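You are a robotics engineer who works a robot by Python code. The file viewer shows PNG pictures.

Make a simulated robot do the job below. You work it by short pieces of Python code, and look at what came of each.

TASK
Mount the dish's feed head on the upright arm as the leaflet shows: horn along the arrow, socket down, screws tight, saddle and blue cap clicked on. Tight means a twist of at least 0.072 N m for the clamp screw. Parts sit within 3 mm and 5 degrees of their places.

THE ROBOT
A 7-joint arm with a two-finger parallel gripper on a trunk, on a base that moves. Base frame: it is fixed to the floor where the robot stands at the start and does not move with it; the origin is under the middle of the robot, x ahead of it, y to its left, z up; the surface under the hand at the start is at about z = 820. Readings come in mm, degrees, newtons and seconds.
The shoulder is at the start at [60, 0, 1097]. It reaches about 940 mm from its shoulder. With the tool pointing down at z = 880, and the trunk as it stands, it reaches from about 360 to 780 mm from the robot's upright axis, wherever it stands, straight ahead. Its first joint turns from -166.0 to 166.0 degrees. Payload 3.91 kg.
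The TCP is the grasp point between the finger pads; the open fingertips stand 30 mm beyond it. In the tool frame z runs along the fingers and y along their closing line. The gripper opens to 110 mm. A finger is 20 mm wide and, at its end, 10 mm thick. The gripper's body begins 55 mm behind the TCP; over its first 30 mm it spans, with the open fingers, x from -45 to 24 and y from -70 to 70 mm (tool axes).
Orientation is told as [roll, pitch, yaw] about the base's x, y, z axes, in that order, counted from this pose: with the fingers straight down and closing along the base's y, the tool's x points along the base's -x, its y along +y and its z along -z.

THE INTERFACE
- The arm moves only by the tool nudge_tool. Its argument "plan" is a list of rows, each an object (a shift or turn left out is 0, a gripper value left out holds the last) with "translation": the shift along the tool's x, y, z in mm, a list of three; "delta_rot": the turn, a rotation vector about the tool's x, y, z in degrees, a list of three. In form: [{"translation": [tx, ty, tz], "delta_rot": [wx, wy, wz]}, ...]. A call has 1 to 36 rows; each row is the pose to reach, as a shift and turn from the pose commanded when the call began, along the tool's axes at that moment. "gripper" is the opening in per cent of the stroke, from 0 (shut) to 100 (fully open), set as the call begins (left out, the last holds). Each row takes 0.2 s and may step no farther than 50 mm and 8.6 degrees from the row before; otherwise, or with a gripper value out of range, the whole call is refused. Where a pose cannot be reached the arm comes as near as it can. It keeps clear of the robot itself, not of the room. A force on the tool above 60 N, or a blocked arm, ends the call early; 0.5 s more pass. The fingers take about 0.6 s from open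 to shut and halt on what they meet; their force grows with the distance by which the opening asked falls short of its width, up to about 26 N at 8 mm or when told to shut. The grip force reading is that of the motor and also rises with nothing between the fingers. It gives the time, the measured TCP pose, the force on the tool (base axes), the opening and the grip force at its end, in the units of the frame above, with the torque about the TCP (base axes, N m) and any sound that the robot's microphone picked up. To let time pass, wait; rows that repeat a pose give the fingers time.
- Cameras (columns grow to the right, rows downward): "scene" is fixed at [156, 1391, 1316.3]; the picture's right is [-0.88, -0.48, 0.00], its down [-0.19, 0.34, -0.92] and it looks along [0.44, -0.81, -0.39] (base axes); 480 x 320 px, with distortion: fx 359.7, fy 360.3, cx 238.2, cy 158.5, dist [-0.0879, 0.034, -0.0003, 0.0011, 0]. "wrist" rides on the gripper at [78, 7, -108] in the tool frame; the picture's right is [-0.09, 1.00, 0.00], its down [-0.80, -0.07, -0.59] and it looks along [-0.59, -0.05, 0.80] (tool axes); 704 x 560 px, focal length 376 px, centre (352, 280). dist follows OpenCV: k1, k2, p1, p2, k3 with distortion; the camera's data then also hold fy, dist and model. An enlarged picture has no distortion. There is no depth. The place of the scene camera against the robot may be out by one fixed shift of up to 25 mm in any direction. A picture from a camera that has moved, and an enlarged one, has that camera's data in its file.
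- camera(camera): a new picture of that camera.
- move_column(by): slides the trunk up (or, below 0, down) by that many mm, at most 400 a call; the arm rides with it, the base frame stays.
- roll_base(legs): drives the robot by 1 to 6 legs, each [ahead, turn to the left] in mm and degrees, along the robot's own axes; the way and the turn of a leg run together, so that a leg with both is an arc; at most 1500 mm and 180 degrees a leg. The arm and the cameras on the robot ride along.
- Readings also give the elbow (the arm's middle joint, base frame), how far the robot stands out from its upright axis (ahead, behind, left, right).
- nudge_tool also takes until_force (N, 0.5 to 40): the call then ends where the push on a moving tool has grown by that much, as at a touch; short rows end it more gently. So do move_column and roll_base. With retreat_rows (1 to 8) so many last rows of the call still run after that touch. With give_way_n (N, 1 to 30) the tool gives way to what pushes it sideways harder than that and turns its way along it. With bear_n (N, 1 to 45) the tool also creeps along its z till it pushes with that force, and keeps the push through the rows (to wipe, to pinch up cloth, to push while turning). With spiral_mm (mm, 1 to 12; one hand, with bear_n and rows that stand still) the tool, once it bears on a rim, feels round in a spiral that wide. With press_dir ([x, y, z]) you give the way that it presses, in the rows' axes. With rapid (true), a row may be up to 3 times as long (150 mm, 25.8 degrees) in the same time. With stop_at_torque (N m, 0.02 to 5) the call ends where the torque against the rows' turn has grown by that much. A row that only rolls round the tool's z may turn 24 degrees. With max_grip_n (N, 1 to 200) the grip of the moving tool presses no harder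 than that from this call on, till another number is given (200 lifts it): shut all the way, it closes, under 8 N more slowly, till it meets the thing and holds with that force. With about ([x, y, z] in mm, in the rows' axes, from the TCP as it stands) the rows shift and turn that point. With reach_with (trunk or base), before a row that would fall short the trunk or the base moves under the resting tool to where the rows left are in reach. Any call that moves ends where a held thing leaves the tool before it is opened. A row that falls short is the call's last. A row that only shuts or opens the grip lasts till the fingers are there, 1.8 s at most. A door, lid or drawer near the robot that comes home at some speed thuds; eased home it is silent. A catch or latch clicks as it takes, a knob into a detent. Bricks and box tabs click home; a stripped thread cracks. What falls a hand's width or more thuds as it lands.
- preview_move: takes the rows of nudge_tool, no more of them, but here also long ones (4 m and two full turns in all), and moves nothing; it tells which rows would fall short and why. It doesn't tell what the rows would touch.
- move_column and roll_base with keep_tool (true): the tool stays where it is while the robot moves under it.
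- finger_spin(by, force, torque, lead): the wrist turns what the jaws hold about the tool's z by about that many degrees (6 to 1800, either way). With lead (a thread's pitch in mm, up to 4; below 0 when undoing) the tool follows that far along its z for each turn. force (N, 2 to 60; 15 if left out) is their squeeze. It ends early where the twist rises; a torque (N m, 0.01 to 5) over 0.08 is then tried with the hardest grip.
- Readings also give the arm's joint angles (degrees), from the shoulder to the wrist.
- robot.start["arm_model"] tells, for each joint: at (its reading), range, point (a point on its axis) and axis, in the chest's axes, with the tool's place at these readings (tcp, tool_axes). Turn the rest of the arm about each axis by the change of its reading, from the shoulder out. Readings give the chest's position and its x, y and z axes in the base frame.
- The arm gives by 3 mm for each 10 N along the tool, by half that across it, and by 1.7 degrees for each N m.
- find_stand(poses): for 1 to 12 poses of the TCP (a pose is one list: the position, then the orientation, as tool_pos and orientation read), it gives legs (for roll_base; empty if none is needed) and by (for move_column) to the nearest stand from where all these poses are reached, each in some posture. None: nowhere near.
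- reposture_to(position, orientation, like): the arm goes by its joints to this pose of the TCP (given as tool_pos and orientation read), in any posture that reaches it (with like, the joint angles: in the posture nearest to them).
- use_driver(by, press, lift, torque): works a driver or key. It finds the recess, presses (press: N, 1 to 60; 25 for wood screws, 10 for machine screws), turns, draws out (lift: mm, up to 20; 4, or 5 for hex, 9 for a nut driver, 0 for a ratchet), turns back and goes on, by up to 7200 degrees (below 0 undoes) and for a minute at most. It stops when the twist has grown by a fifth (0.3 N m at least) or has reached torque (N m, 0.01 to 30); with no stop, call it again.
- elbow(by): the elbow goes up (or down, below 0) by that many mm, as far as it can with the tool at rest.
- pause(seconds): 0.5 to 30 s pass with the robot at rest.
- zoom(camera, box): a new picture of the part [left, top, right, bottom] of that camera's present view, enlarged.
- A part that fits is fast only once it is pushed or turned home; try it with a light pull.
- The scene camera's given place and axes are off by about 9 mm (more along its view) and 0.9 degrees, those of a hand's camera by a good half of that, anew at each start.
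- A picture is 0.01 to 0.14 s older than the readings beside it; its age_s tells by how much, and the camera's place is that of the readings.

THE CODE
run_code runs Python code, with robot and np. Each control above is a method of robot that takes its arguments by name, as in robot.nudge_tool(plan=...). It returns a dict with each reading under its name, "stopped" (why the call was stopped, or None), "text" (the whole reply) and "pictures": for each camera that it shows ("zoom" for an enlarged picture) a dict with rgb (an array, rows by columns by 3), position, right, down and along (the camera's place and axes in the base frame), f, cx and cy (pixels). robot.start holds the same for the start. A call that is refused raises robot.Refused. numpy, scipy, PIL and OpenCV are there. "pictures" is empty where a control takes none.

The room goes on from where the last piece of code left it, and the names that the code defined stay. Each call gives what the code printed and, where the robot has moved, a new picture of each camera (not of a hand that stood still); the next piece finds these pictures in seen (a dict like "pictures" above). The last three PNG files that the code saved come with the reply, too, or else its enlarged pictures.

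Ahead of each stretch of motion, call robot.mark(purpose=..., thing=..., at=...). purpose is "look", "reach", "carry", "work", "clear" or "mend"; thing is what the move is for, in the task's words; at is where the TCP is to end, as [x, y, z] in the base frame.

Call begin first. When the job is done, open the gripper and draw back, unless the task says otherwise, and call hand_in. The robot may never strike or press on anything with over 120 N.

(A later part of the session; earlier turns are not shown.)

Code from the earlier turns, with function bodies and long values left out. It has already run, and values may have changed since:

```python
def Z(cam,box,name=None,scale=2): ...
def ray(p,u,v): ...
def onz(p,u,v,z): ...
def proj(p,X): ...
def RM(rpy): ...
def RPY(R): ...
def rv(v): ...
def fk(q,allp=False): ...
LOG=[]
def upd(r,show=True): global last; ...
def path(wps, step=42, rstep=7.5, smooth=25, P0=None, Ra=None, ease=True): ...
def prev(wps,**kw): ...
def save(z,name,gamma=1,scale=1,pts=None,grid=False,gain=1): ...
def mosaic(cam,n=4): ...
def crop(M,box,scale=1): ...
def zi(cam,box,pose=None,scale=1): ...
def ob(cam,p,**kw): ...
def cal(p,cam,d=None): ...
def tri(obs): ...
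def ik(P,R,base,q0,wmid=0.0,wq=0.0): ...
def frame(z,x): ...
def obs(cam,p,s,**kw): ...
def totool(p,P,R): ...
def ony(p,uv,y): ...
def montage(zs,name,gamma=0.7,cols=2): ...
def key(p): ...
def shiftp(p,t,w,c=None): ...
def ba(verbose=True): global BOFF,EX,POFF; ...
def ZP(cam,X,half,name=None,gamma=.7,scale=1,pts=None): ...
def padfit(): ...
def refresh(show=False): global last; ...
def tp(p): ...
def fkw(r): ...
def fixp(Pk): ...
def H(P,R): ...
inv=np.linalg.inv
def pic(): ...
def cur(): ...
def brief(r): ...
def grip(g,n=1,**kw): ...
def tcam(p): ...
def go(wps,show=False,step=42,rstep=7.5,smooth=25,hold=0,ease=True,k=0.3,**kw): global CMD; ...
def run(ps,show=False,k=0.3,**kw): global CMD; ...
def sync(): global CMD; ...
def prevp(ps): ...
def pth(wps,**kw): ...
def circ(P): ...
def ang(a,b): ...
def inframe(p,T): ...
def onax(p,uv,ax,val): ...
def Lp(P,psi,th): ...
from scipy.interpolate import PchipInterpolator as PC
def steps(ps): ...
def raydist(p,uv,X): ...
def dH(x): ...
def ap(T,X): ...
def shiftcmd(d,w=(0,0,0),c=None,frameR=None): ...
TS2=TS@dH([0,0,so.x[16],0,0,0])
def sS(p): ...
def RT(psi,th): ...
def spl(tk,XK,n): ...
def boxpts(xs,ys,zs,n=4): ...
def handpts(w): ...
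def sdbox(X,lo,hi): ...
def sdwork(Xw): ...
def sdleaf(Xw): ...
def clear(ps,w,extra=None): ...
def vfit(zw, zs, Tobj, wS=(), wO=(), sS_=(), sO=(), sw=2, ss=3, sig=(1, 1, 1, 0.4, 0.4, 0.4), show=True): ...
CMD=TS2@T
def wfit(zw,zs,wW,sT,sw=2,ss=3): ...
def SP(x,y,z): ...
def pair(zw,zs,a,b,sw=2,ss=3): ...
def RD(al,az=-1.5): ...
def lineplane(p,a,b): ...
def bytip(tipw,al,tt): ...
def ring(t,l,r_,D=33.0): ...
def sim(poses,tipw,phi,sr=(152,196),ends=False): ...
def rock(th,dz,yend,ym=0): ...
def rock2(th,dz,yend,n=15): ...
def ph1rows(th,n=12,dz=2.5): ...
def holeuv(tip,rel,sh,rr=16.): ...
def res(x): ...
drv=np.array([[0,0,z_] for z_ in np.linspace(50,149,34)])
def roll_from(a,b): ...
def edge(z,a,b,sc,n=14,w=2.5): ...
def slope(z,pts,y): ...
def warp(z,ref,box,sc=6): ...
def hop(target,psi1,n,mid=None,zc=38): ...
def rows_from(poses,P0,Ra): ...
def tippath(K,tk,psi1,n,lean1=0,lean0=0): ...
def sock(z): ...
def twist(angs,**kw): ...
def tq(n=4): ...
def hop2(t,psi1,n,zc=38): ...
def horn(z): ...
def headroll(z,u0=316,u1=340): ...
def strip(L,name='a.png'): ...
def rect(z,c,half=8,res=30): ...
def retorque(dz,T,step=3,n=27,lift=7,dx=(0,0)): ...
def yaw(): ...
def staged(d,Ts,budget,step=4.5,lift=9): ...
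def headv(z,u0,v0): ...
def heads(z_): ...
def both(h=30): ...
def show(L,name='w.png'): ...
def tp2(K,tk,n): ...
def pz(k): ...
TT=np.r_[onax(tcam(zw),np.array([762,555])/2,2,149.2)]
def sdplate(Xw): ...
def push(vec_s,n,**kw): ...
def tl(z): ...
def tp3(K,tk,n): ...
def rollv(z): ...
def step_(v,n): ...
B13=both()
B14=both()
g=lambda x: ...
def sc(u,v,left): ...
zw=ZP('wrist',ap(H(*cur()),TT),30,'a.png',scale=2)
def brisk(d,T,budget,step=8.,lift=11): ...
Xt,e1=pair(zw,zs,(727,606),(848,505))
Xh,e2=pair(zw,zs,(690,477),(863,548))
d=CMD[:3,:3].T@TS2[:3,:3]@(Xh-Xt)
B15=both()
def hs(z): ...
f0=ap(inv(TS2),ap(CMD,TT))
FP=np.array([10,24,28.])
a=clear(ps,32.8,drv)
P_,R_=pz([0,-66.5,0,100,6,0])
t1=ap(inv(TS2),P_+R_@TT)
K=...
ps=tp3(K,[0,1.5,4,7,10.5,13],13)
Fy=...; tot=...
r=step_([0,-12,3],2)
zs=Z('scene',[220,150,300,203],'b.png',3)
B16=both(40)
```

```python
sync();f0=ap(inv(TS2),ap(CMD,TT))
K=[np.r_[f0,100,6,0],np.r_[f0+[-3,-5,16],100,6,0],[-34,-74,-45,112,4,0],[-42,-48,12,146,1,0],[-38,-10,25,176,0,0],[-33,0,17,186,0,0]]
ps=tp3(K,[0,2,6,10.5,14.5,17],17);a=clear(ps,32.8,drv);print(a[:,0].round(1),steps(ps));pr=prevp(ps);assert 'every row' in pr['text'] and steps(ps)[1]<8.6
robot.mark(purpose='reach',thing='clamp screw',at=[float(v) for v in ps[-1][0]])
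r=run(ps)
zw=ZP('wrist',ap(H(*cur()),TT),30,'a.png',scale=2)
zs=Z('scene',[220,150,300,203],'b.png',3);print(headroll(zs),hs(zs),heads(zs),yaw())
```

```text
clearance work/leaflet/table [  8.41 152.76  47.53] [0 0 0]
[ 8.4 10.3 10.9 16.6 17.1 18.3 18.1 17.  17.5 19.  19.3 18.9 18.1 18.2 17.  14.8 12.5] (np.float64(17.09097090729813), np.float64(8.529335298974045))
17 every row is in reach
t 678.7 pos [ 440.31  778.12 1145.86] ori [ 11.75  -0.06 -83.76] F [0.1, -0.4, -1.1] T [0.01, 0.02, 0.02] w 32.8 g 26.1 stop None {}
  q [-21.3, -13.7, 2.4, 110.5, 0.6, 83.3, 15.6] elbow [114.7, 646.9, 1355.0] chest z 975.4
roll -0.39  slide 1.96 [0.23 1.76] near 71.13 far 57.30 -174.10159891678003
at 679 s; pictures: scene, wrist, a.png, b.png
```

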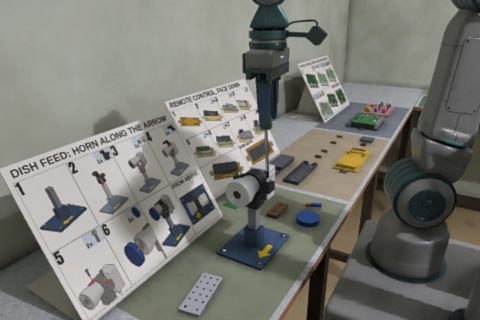

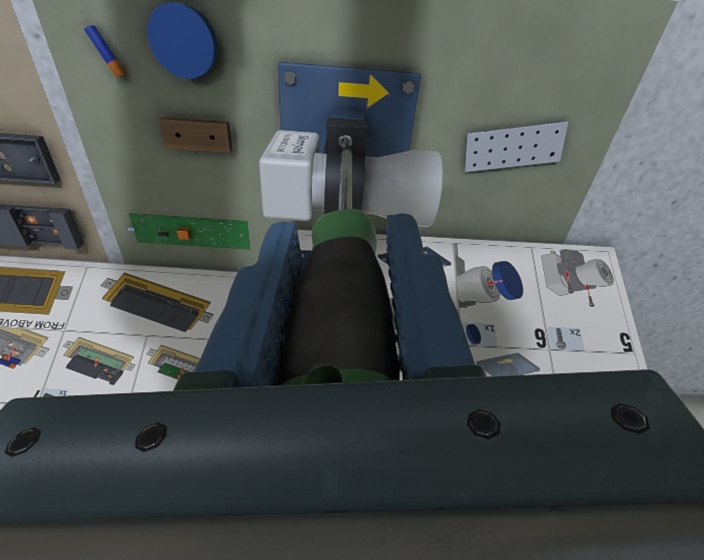

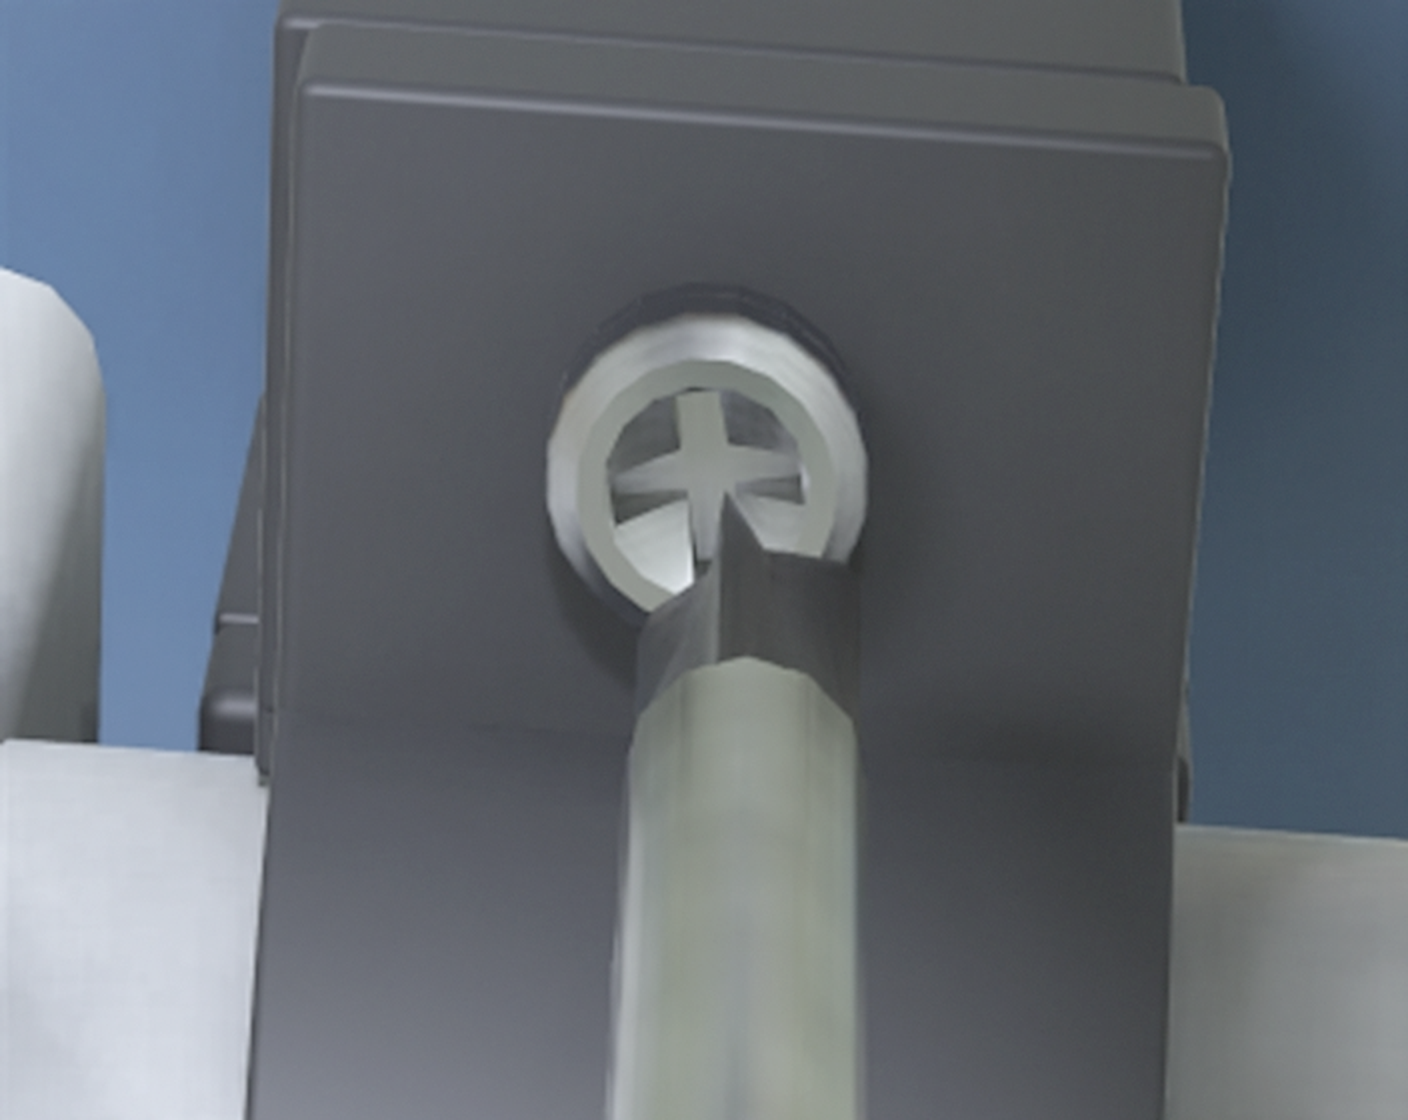

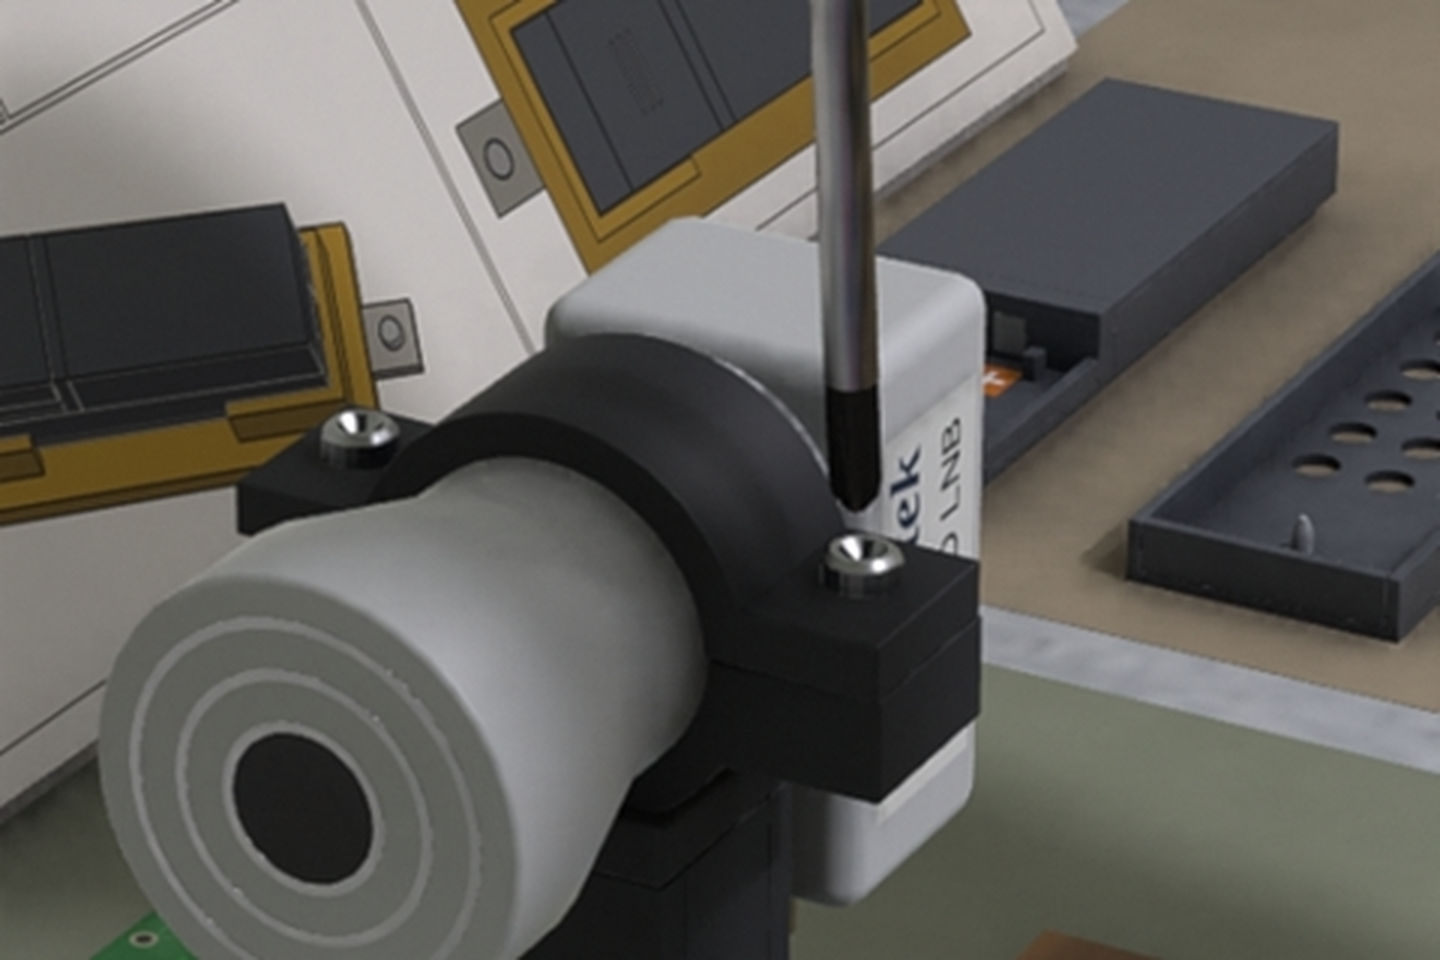

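```python
Xt,e1=pair(zw,zs,(750,580),(856,511));Xh,e2=pair(zw,zs,(708,491),(863,548));sync();d=CMD[:3,:3].T@TS2[:3,:3]@(Xh-Xt);print(Xt,Xh,e1,e2,d,yaw())
assert np.hypot(d[0],d[1])<3.4 and 1.5<d[2]<6.5
robot.mark(purpose='work',thing='clamp screw',at=[float(v) for v in CMD[:3,3]+[0,0,-8]])
brisk(d,.13,150,step=5)
zs=Z('scene',[220,150,300,203],'b.png',3);print(headroll(zs),hs(zs),heads(zs))
B17=both();show([B15,B16,B17],'c.png');print(yaw())
```

```text
[-33.37   2.34  17.3 ] [-33.93   1.1   12.26] [-0.03  0.08 -0.01] [ 0.05 -0.15  0.01] [ 0.72 -1.14  5.05] -174.10159891678003
t 684.0 tip z 8.132193058699102 [-0.1, -0.6, 0.6] [0.08, 0.02, -0.03] stopped in row 24: the torque grew by the amount asked; the commanded pose is now the measured one None
t 684.8 pos [ 444.04  775.3  1146.52] ori [  11.75   -0.51 -171.14] F [0.6, -0.6, 0.3] T [0.02, 0.0, 0.02] w 33.2 g 26.2 stop None {}
turned 90.38282680424373 [-6.8, -13.9, 13.1, 109.9, 3.4, 84.0, 98.6]
roll -1.98  slide 2.07 [0.08 1.46] near 71.32 far 57.22
98.49760704498264
at 685 s; pictures: scene, wrist, b.png, c.png
```

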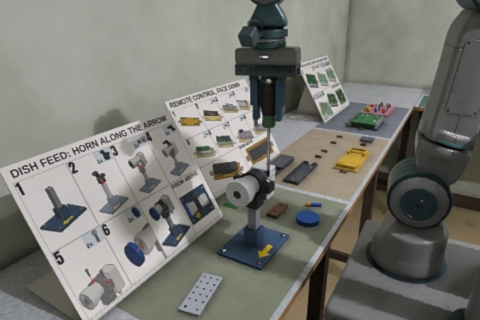

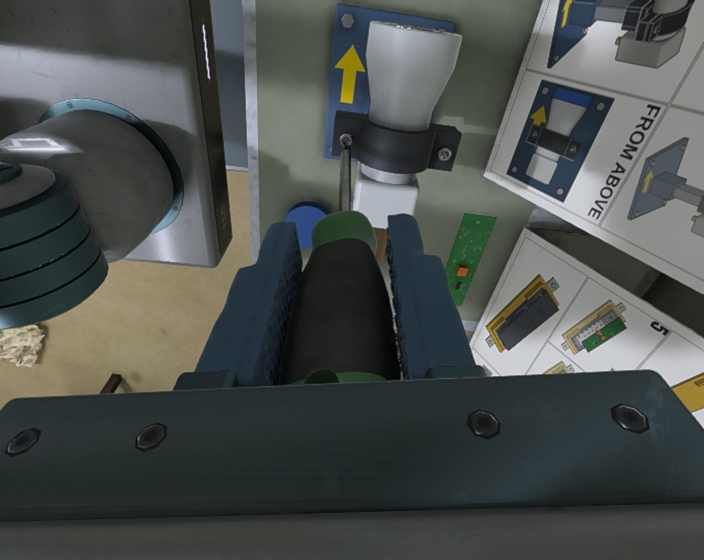

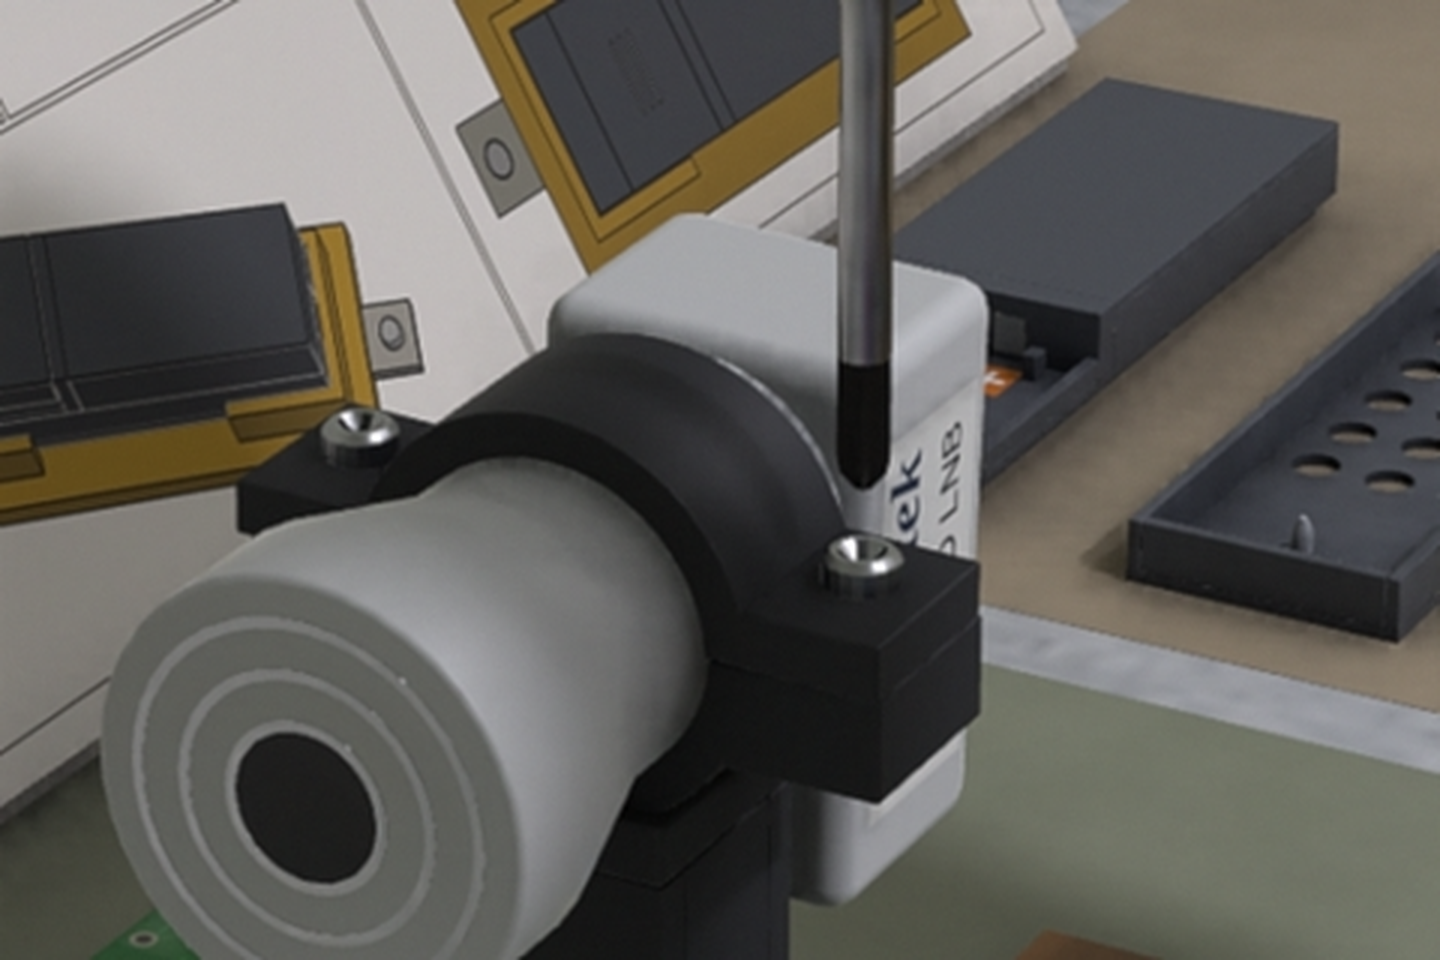

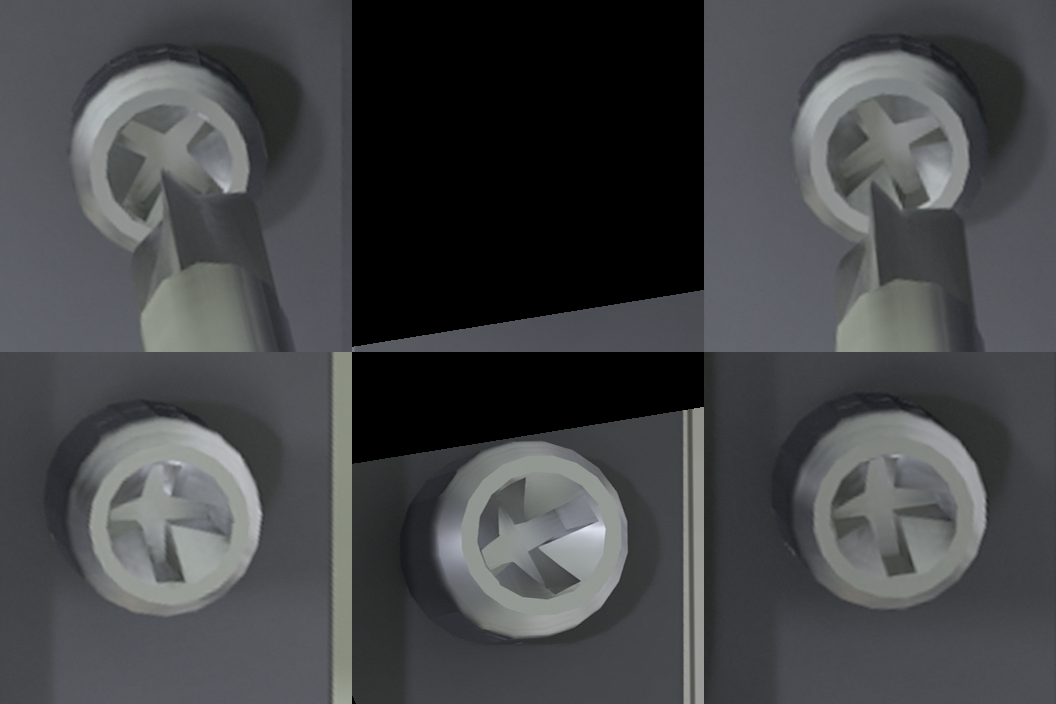

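```python
sync();t0=ap(inv(TS2),ap(CMD,TT))
def hop3(target,psi1,n):
    sync();t0=ap(inv(TS2),ap(CMD,TT));t=np.array(target,float);A=psi1-yaw();Rk=CMD[:3,:3].T@TS2[:3,:3]
    K=np.array([t0,t0+[0,0,9],[.8*t0[0]+.2*t[0],0,38],[.2*t0[0]+.8*t[0],0,38],t+[0,0,8],t]);f=PC([0,1.3,3.1,6,8,9.5],K)
    w=np.ones(n);w[[0,-1]]=.5;w=np.cumsum(w)/w.sum()
    rows=[dict(translation=[float(x) for x in Rk@(k-t0)],delta_rot=[0,0,float(-A*u)]) for k,u in zip(f(np.linspace(0,9.5,n+1)[1:]),w)]
    robot.mark(purpose='reach',thing='clamp screw',at=[float(v) for v in ap(TS2,t)-RT(psi1,90)@TT])
    r=upd(robot.nudge_tool(plan=rows,about=[float(v) for v in TT]),False);brief(r);sync();print(r['joint angles'],yaw(),'tool z',CMD[:3,2]*57.3)
print(CMD[:3,2]*57.3)
ps=hop([33,0,17],342,31);clear(ps,33.2,drv);pr=prevp(ps);assert 'every row' in pr['text']
hop3([33,0,17],342,15)
zw=ZP('wrist',ap(H(*cur()),TT),30,'a.png',scale=2)
zs=Z('scene',[220,150,300,203],'b.png',3);print(headroll(zs),hs(zs),heads(zs))
```

```text
[ -0.5    0.17 -57.3 ]
clearance work/leaflet/table [ 10.4  163.93 175.87] [ 0 30 30]
31 every row is in reach
Traceback (most recent call last):
  File "code221", line 11, in <module>
    hop3([33,0,17],342,15)
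    ~~~~^^^^^^^^^^^^^^^^^^
  File "code221", line 8, in hop3
    r=upd(robot.nudge_tool(plan=rows,about=[float(v) for v in TT]),False);brief(r);sync();print(r['joint angles'],yaw(),'tool z',CMD[:3,2]*57.3)
          ~~~~~~~~~~~~~~~~^^^^^^^^^^^^^^^^^^^^^^^^^^^^^^^^^^^^^^^^
Refused: row 1 steps farther than a row can; nothing moved
at 685 s; pictures: scene, wrist
```

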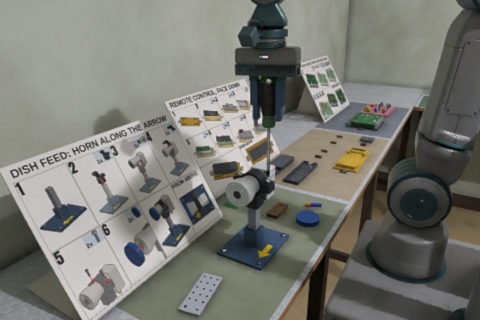

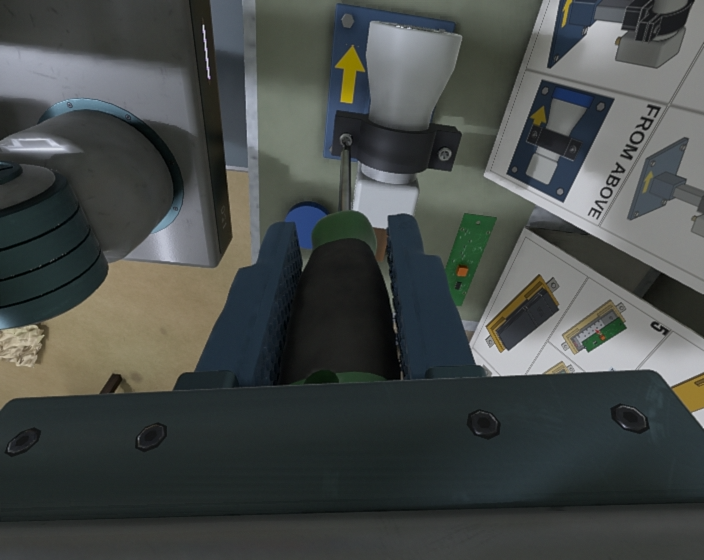

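```python
robot.mark(purpose='reach',thing='clamp screw',at=[float(v) for v in ps[-1][0]])
r=run(ps)
zw=ZP('wrist',ap(H(*cur()),TT),30,'a.png',scale=2)
zs=Z('scene',[220,150,300,203],'b.png',3);print(headroll(zs),hs(zs),heads(zs),yaw())
```

```text
t 691.7 pos [ 505.34  768.76 1146.43] ori [12.1   0.05 72.39] F [-0.8, 0.1, -0.8] T [0.01, 0.0, -0.03] w 33.2 g 25.9 stop None {}
  q [-28.1, -4.9, -8.4, 102.0, -0.7, 82.9, -144.1] elbow [174.0, 661.6, 1357.9] chest z 975.4
roll -2.03  slide 2.09 [0.05 1.52] near 71.32 far 57.23 -17.952226461162965
at 692 s; pictures: scene, wrist, a.png, b.png
```

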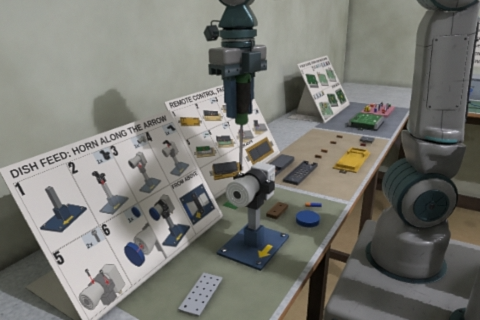

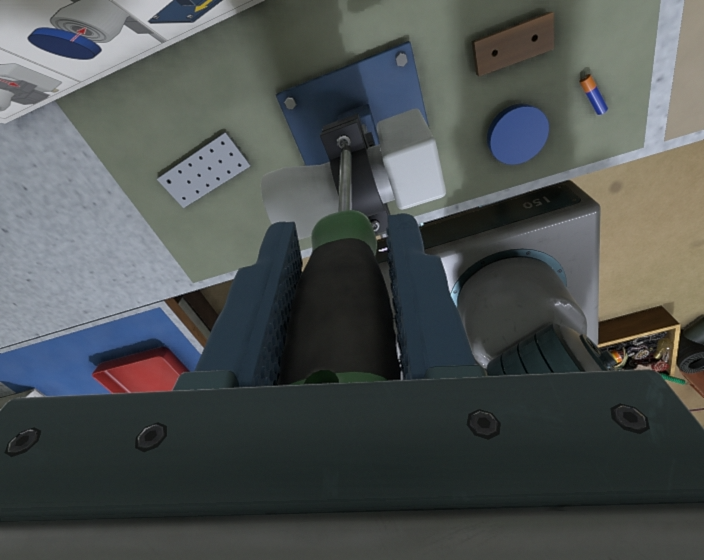

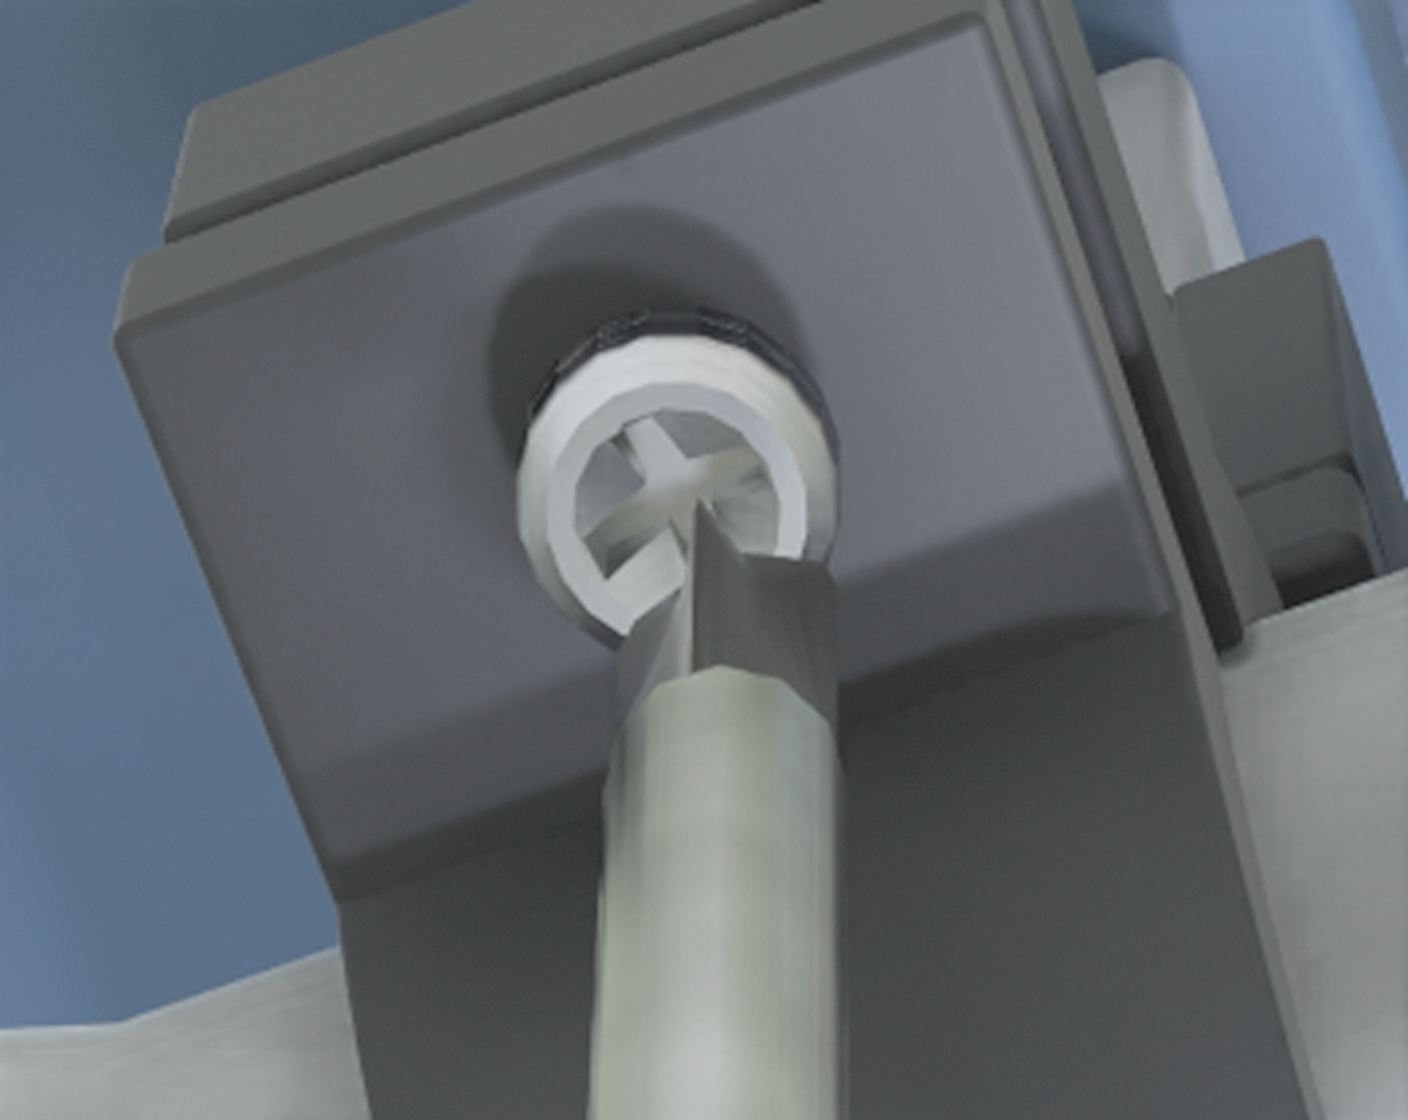

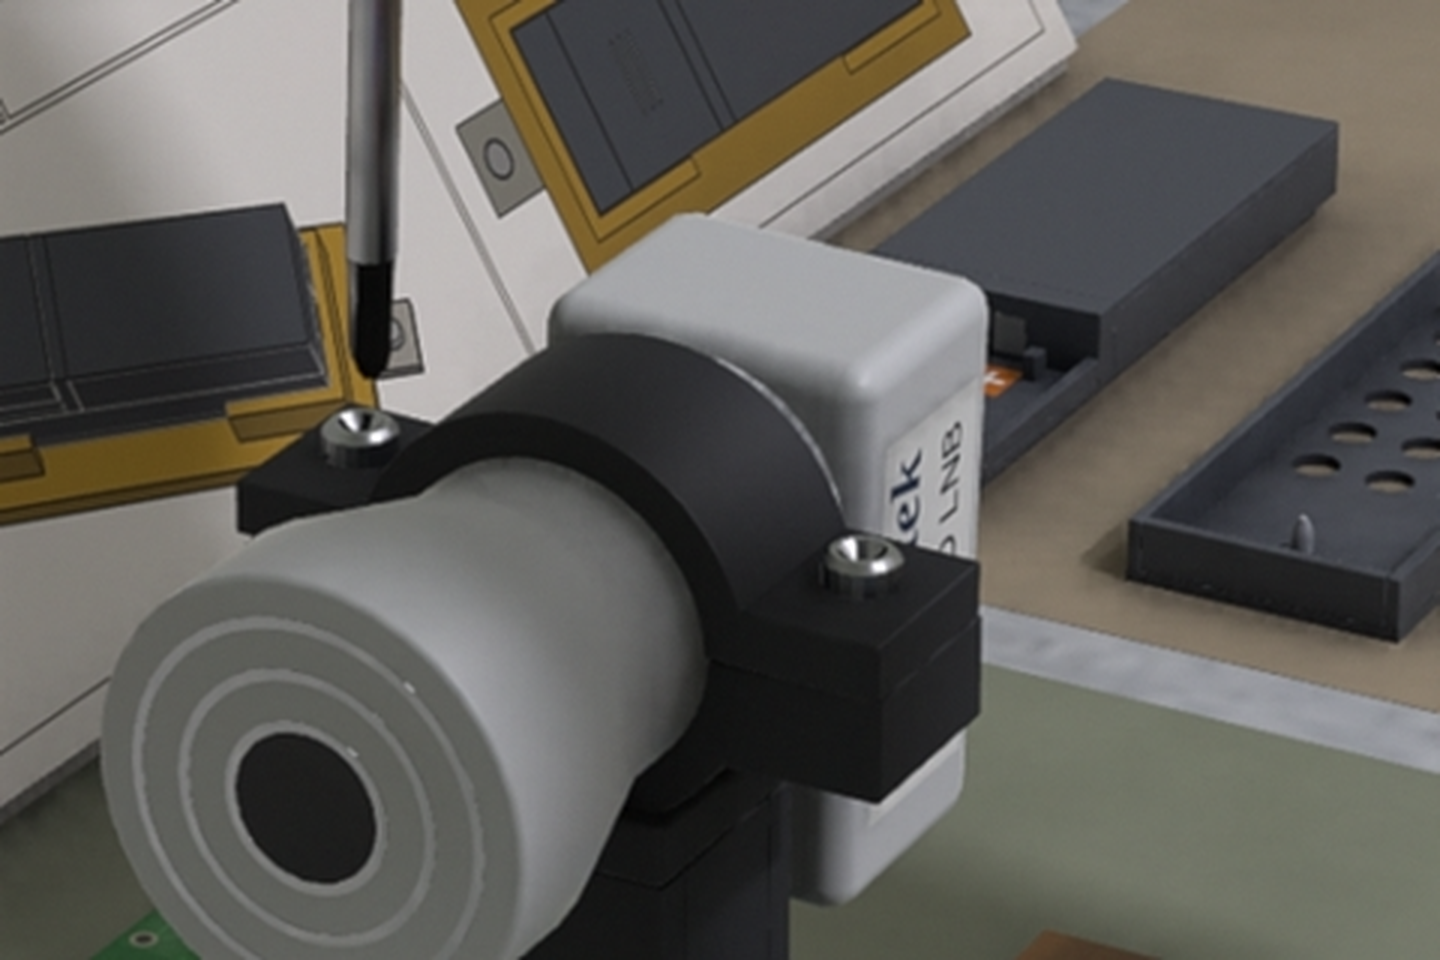

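```python
Xt,e1=pair(zw,zs,(726,590),(372,378));Xh,e2=pair(zw,zs,(677,513),(360,422));sync();d=CMD[:3,:3].T@TS2[:3,:3]@(Xh-Xt);print(Xt,Xh,e1,e2,d,yaw())
assert np.hypot(d[0],d[1])<3.4 and 1.5<d[2]<6.5
robot.mark(purpose='work',thing='clamp screw',at=[float(v) for v in CMD[:3,3]+[0,0,-8]])
brisk(d,.12,300,step=10)
zs=Z('scene',[220,150,300,203],'b.png',3);print(headroll(zs),hs(zs),heads(zs))
B18=both();show([B15,B17,B18],'c.png');print(yaw())
```

```text
[31.09 -1.07 18.39] [32.02  0.19 13.04] [ 0.36 -0.54 -0.17] [ 0.39 -0.58 -0.18] [ 0.59 -1.46  5.35] -17.952226461162965
t 699.1 tip z 8.832193058699147 [-0.3, 0.3, 5.9] [-0.03, -0.03, 0.0] None None
t 700.0 pos [ 507.72  771.49 1145.74] ori [ 11.97   0.1  139.18] F [-0.3, 0.2, -0.5] T [0.03, -0.02, -0.01] w 33.3 g 25.5 stop None {}
turned 296.22045154899365 [-11.8, -4.6, 7.0, 101.8, 0.4, 82.6, 147.9]
roll -1.97  slide 1.21 [0.19 0.58] near 70.80 far 57.83
48.82204529489555
at 701 s; pictures: scene, wrist, b.png, c.png
```

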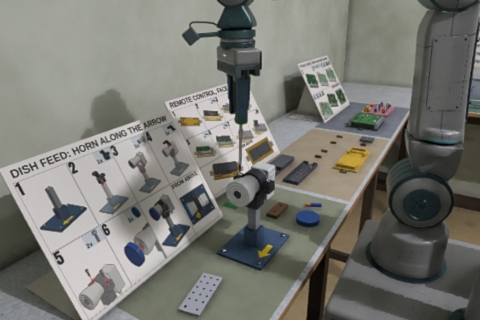

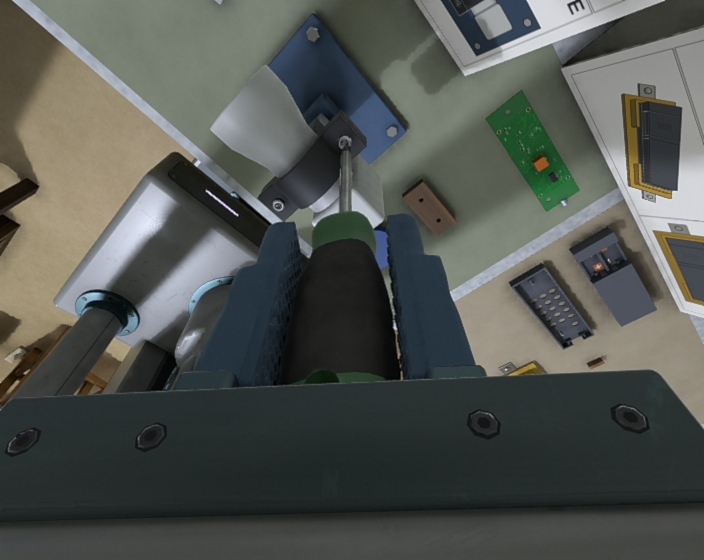

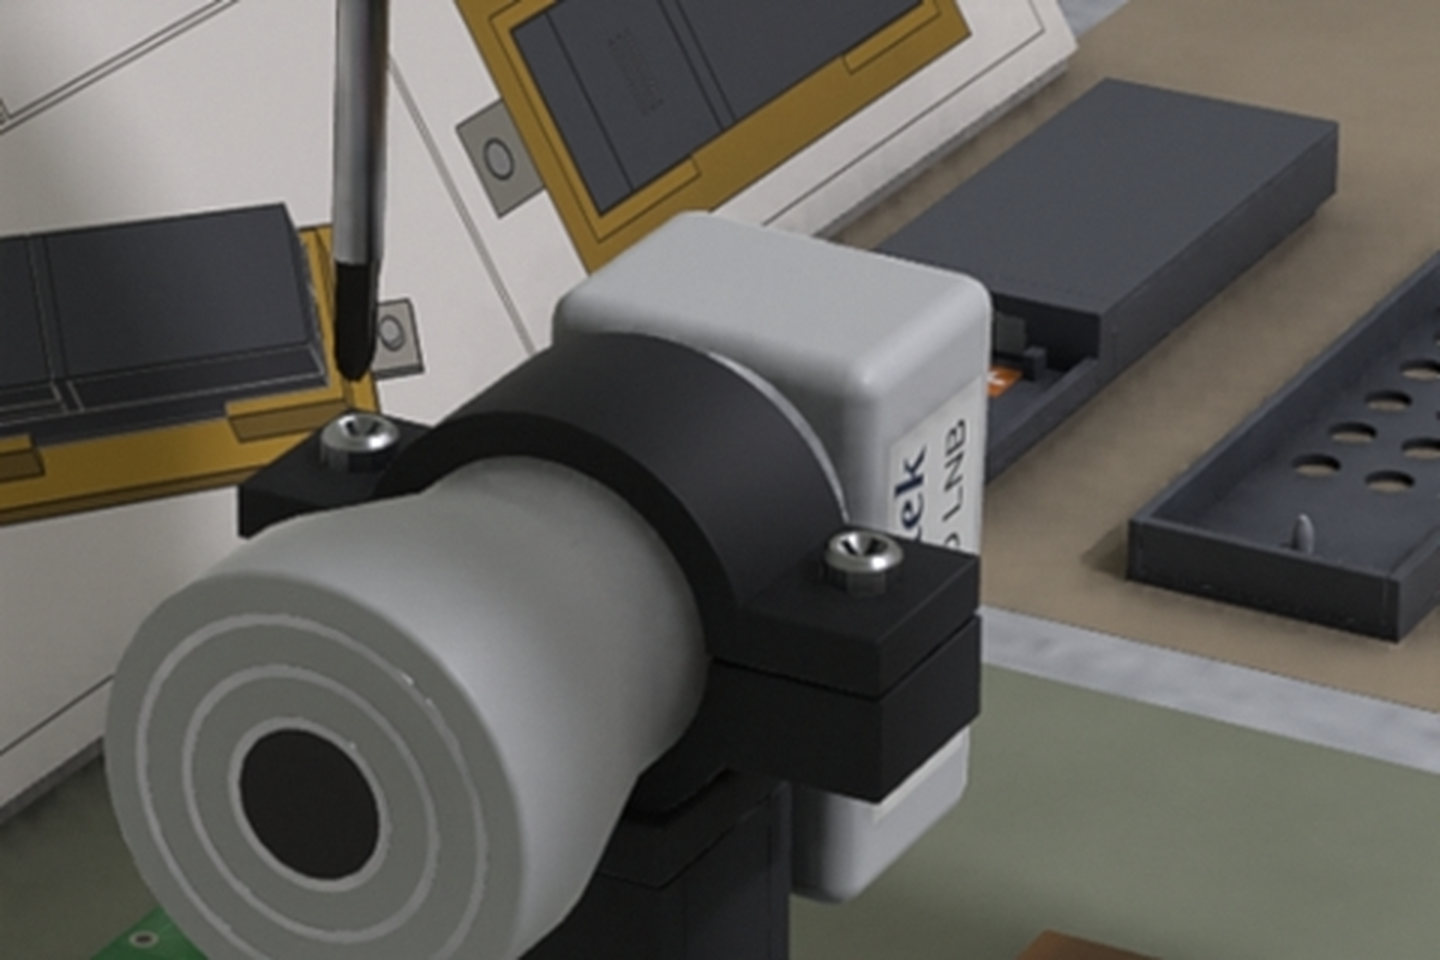

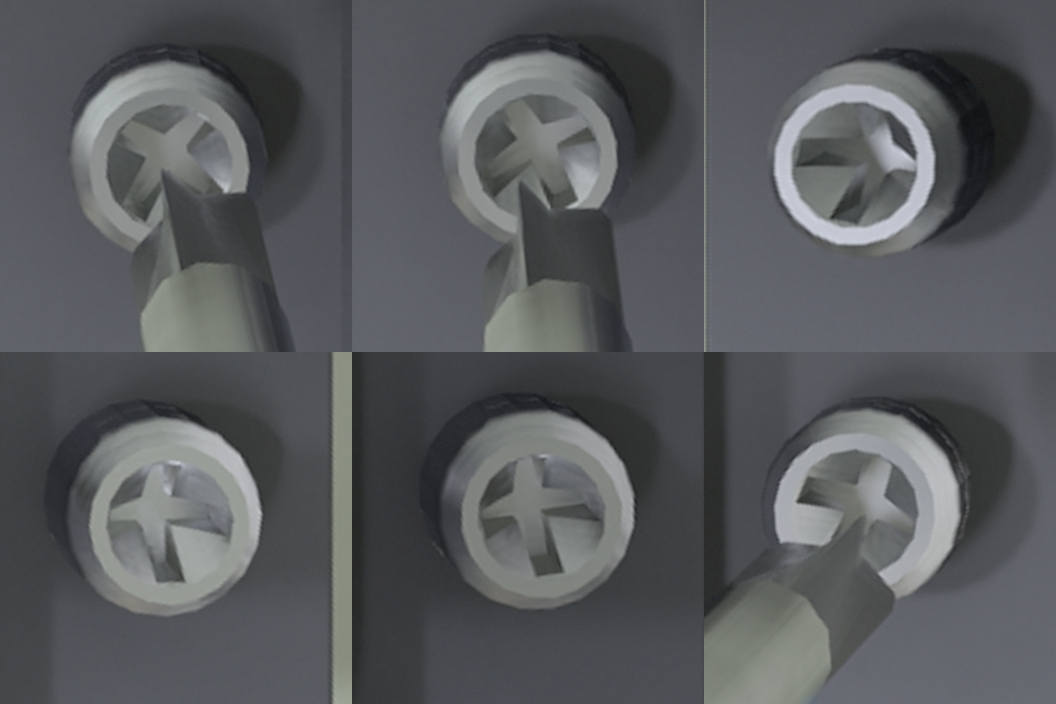

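```python
import linecache
sync();t0=ap(inv(TS2),ap(CMD,TT));dv=CMD[:3,:3].T@TS2[:3,:3]@np.array([0,0,-1.5]);A=270.;print(t0,dv,A)
robot.mark(purpose='reach',thing='clamp screw',at=[float(v) for v in SP(33,0,16.5)-RT(319,90)@TT])
w=np.array([.5]+[1]*12+[.5]);w=np.cumsum(w)/w.sum()
r=upd(robot.nudge_tool(plan=[dict(translation=[float(x) for x in dv*u],delta_rot=[0,0,float(-A*u)]) for u in w],about=[float(v) for v in TT]),False);brief(r);sync();print(r['joint angles'],yaw())
zw=ZP('wrist',ap(H(*cur()),TT),30,'a.png',scale=2)
zs=Z('scene',[220,150,300,203],'b.png',3);print(headroll(zs),hs(zs),heads(zs))
```

```text
[32.73  0.86 17.78] [-0.  -0.   1.5] 270.0
t 704.2 pos [ 506.04  769.74 1144.05] ori [12.03 -0.12 49.11] F [1.5, -0.2, -0.6] T [0.01, -0.03, -0.03] w 33.3 g 26.0 stop None {}
[-22.8, -4.9, -3.3, 102.3, -0.2, 82.6, -121.3] -41.23360528521478
roll -2.02  slide 1.32 [0.15 0.45] near 70.82 far 57.82
at 704 s; pictures: scene, wrist, a.png, b.png
```

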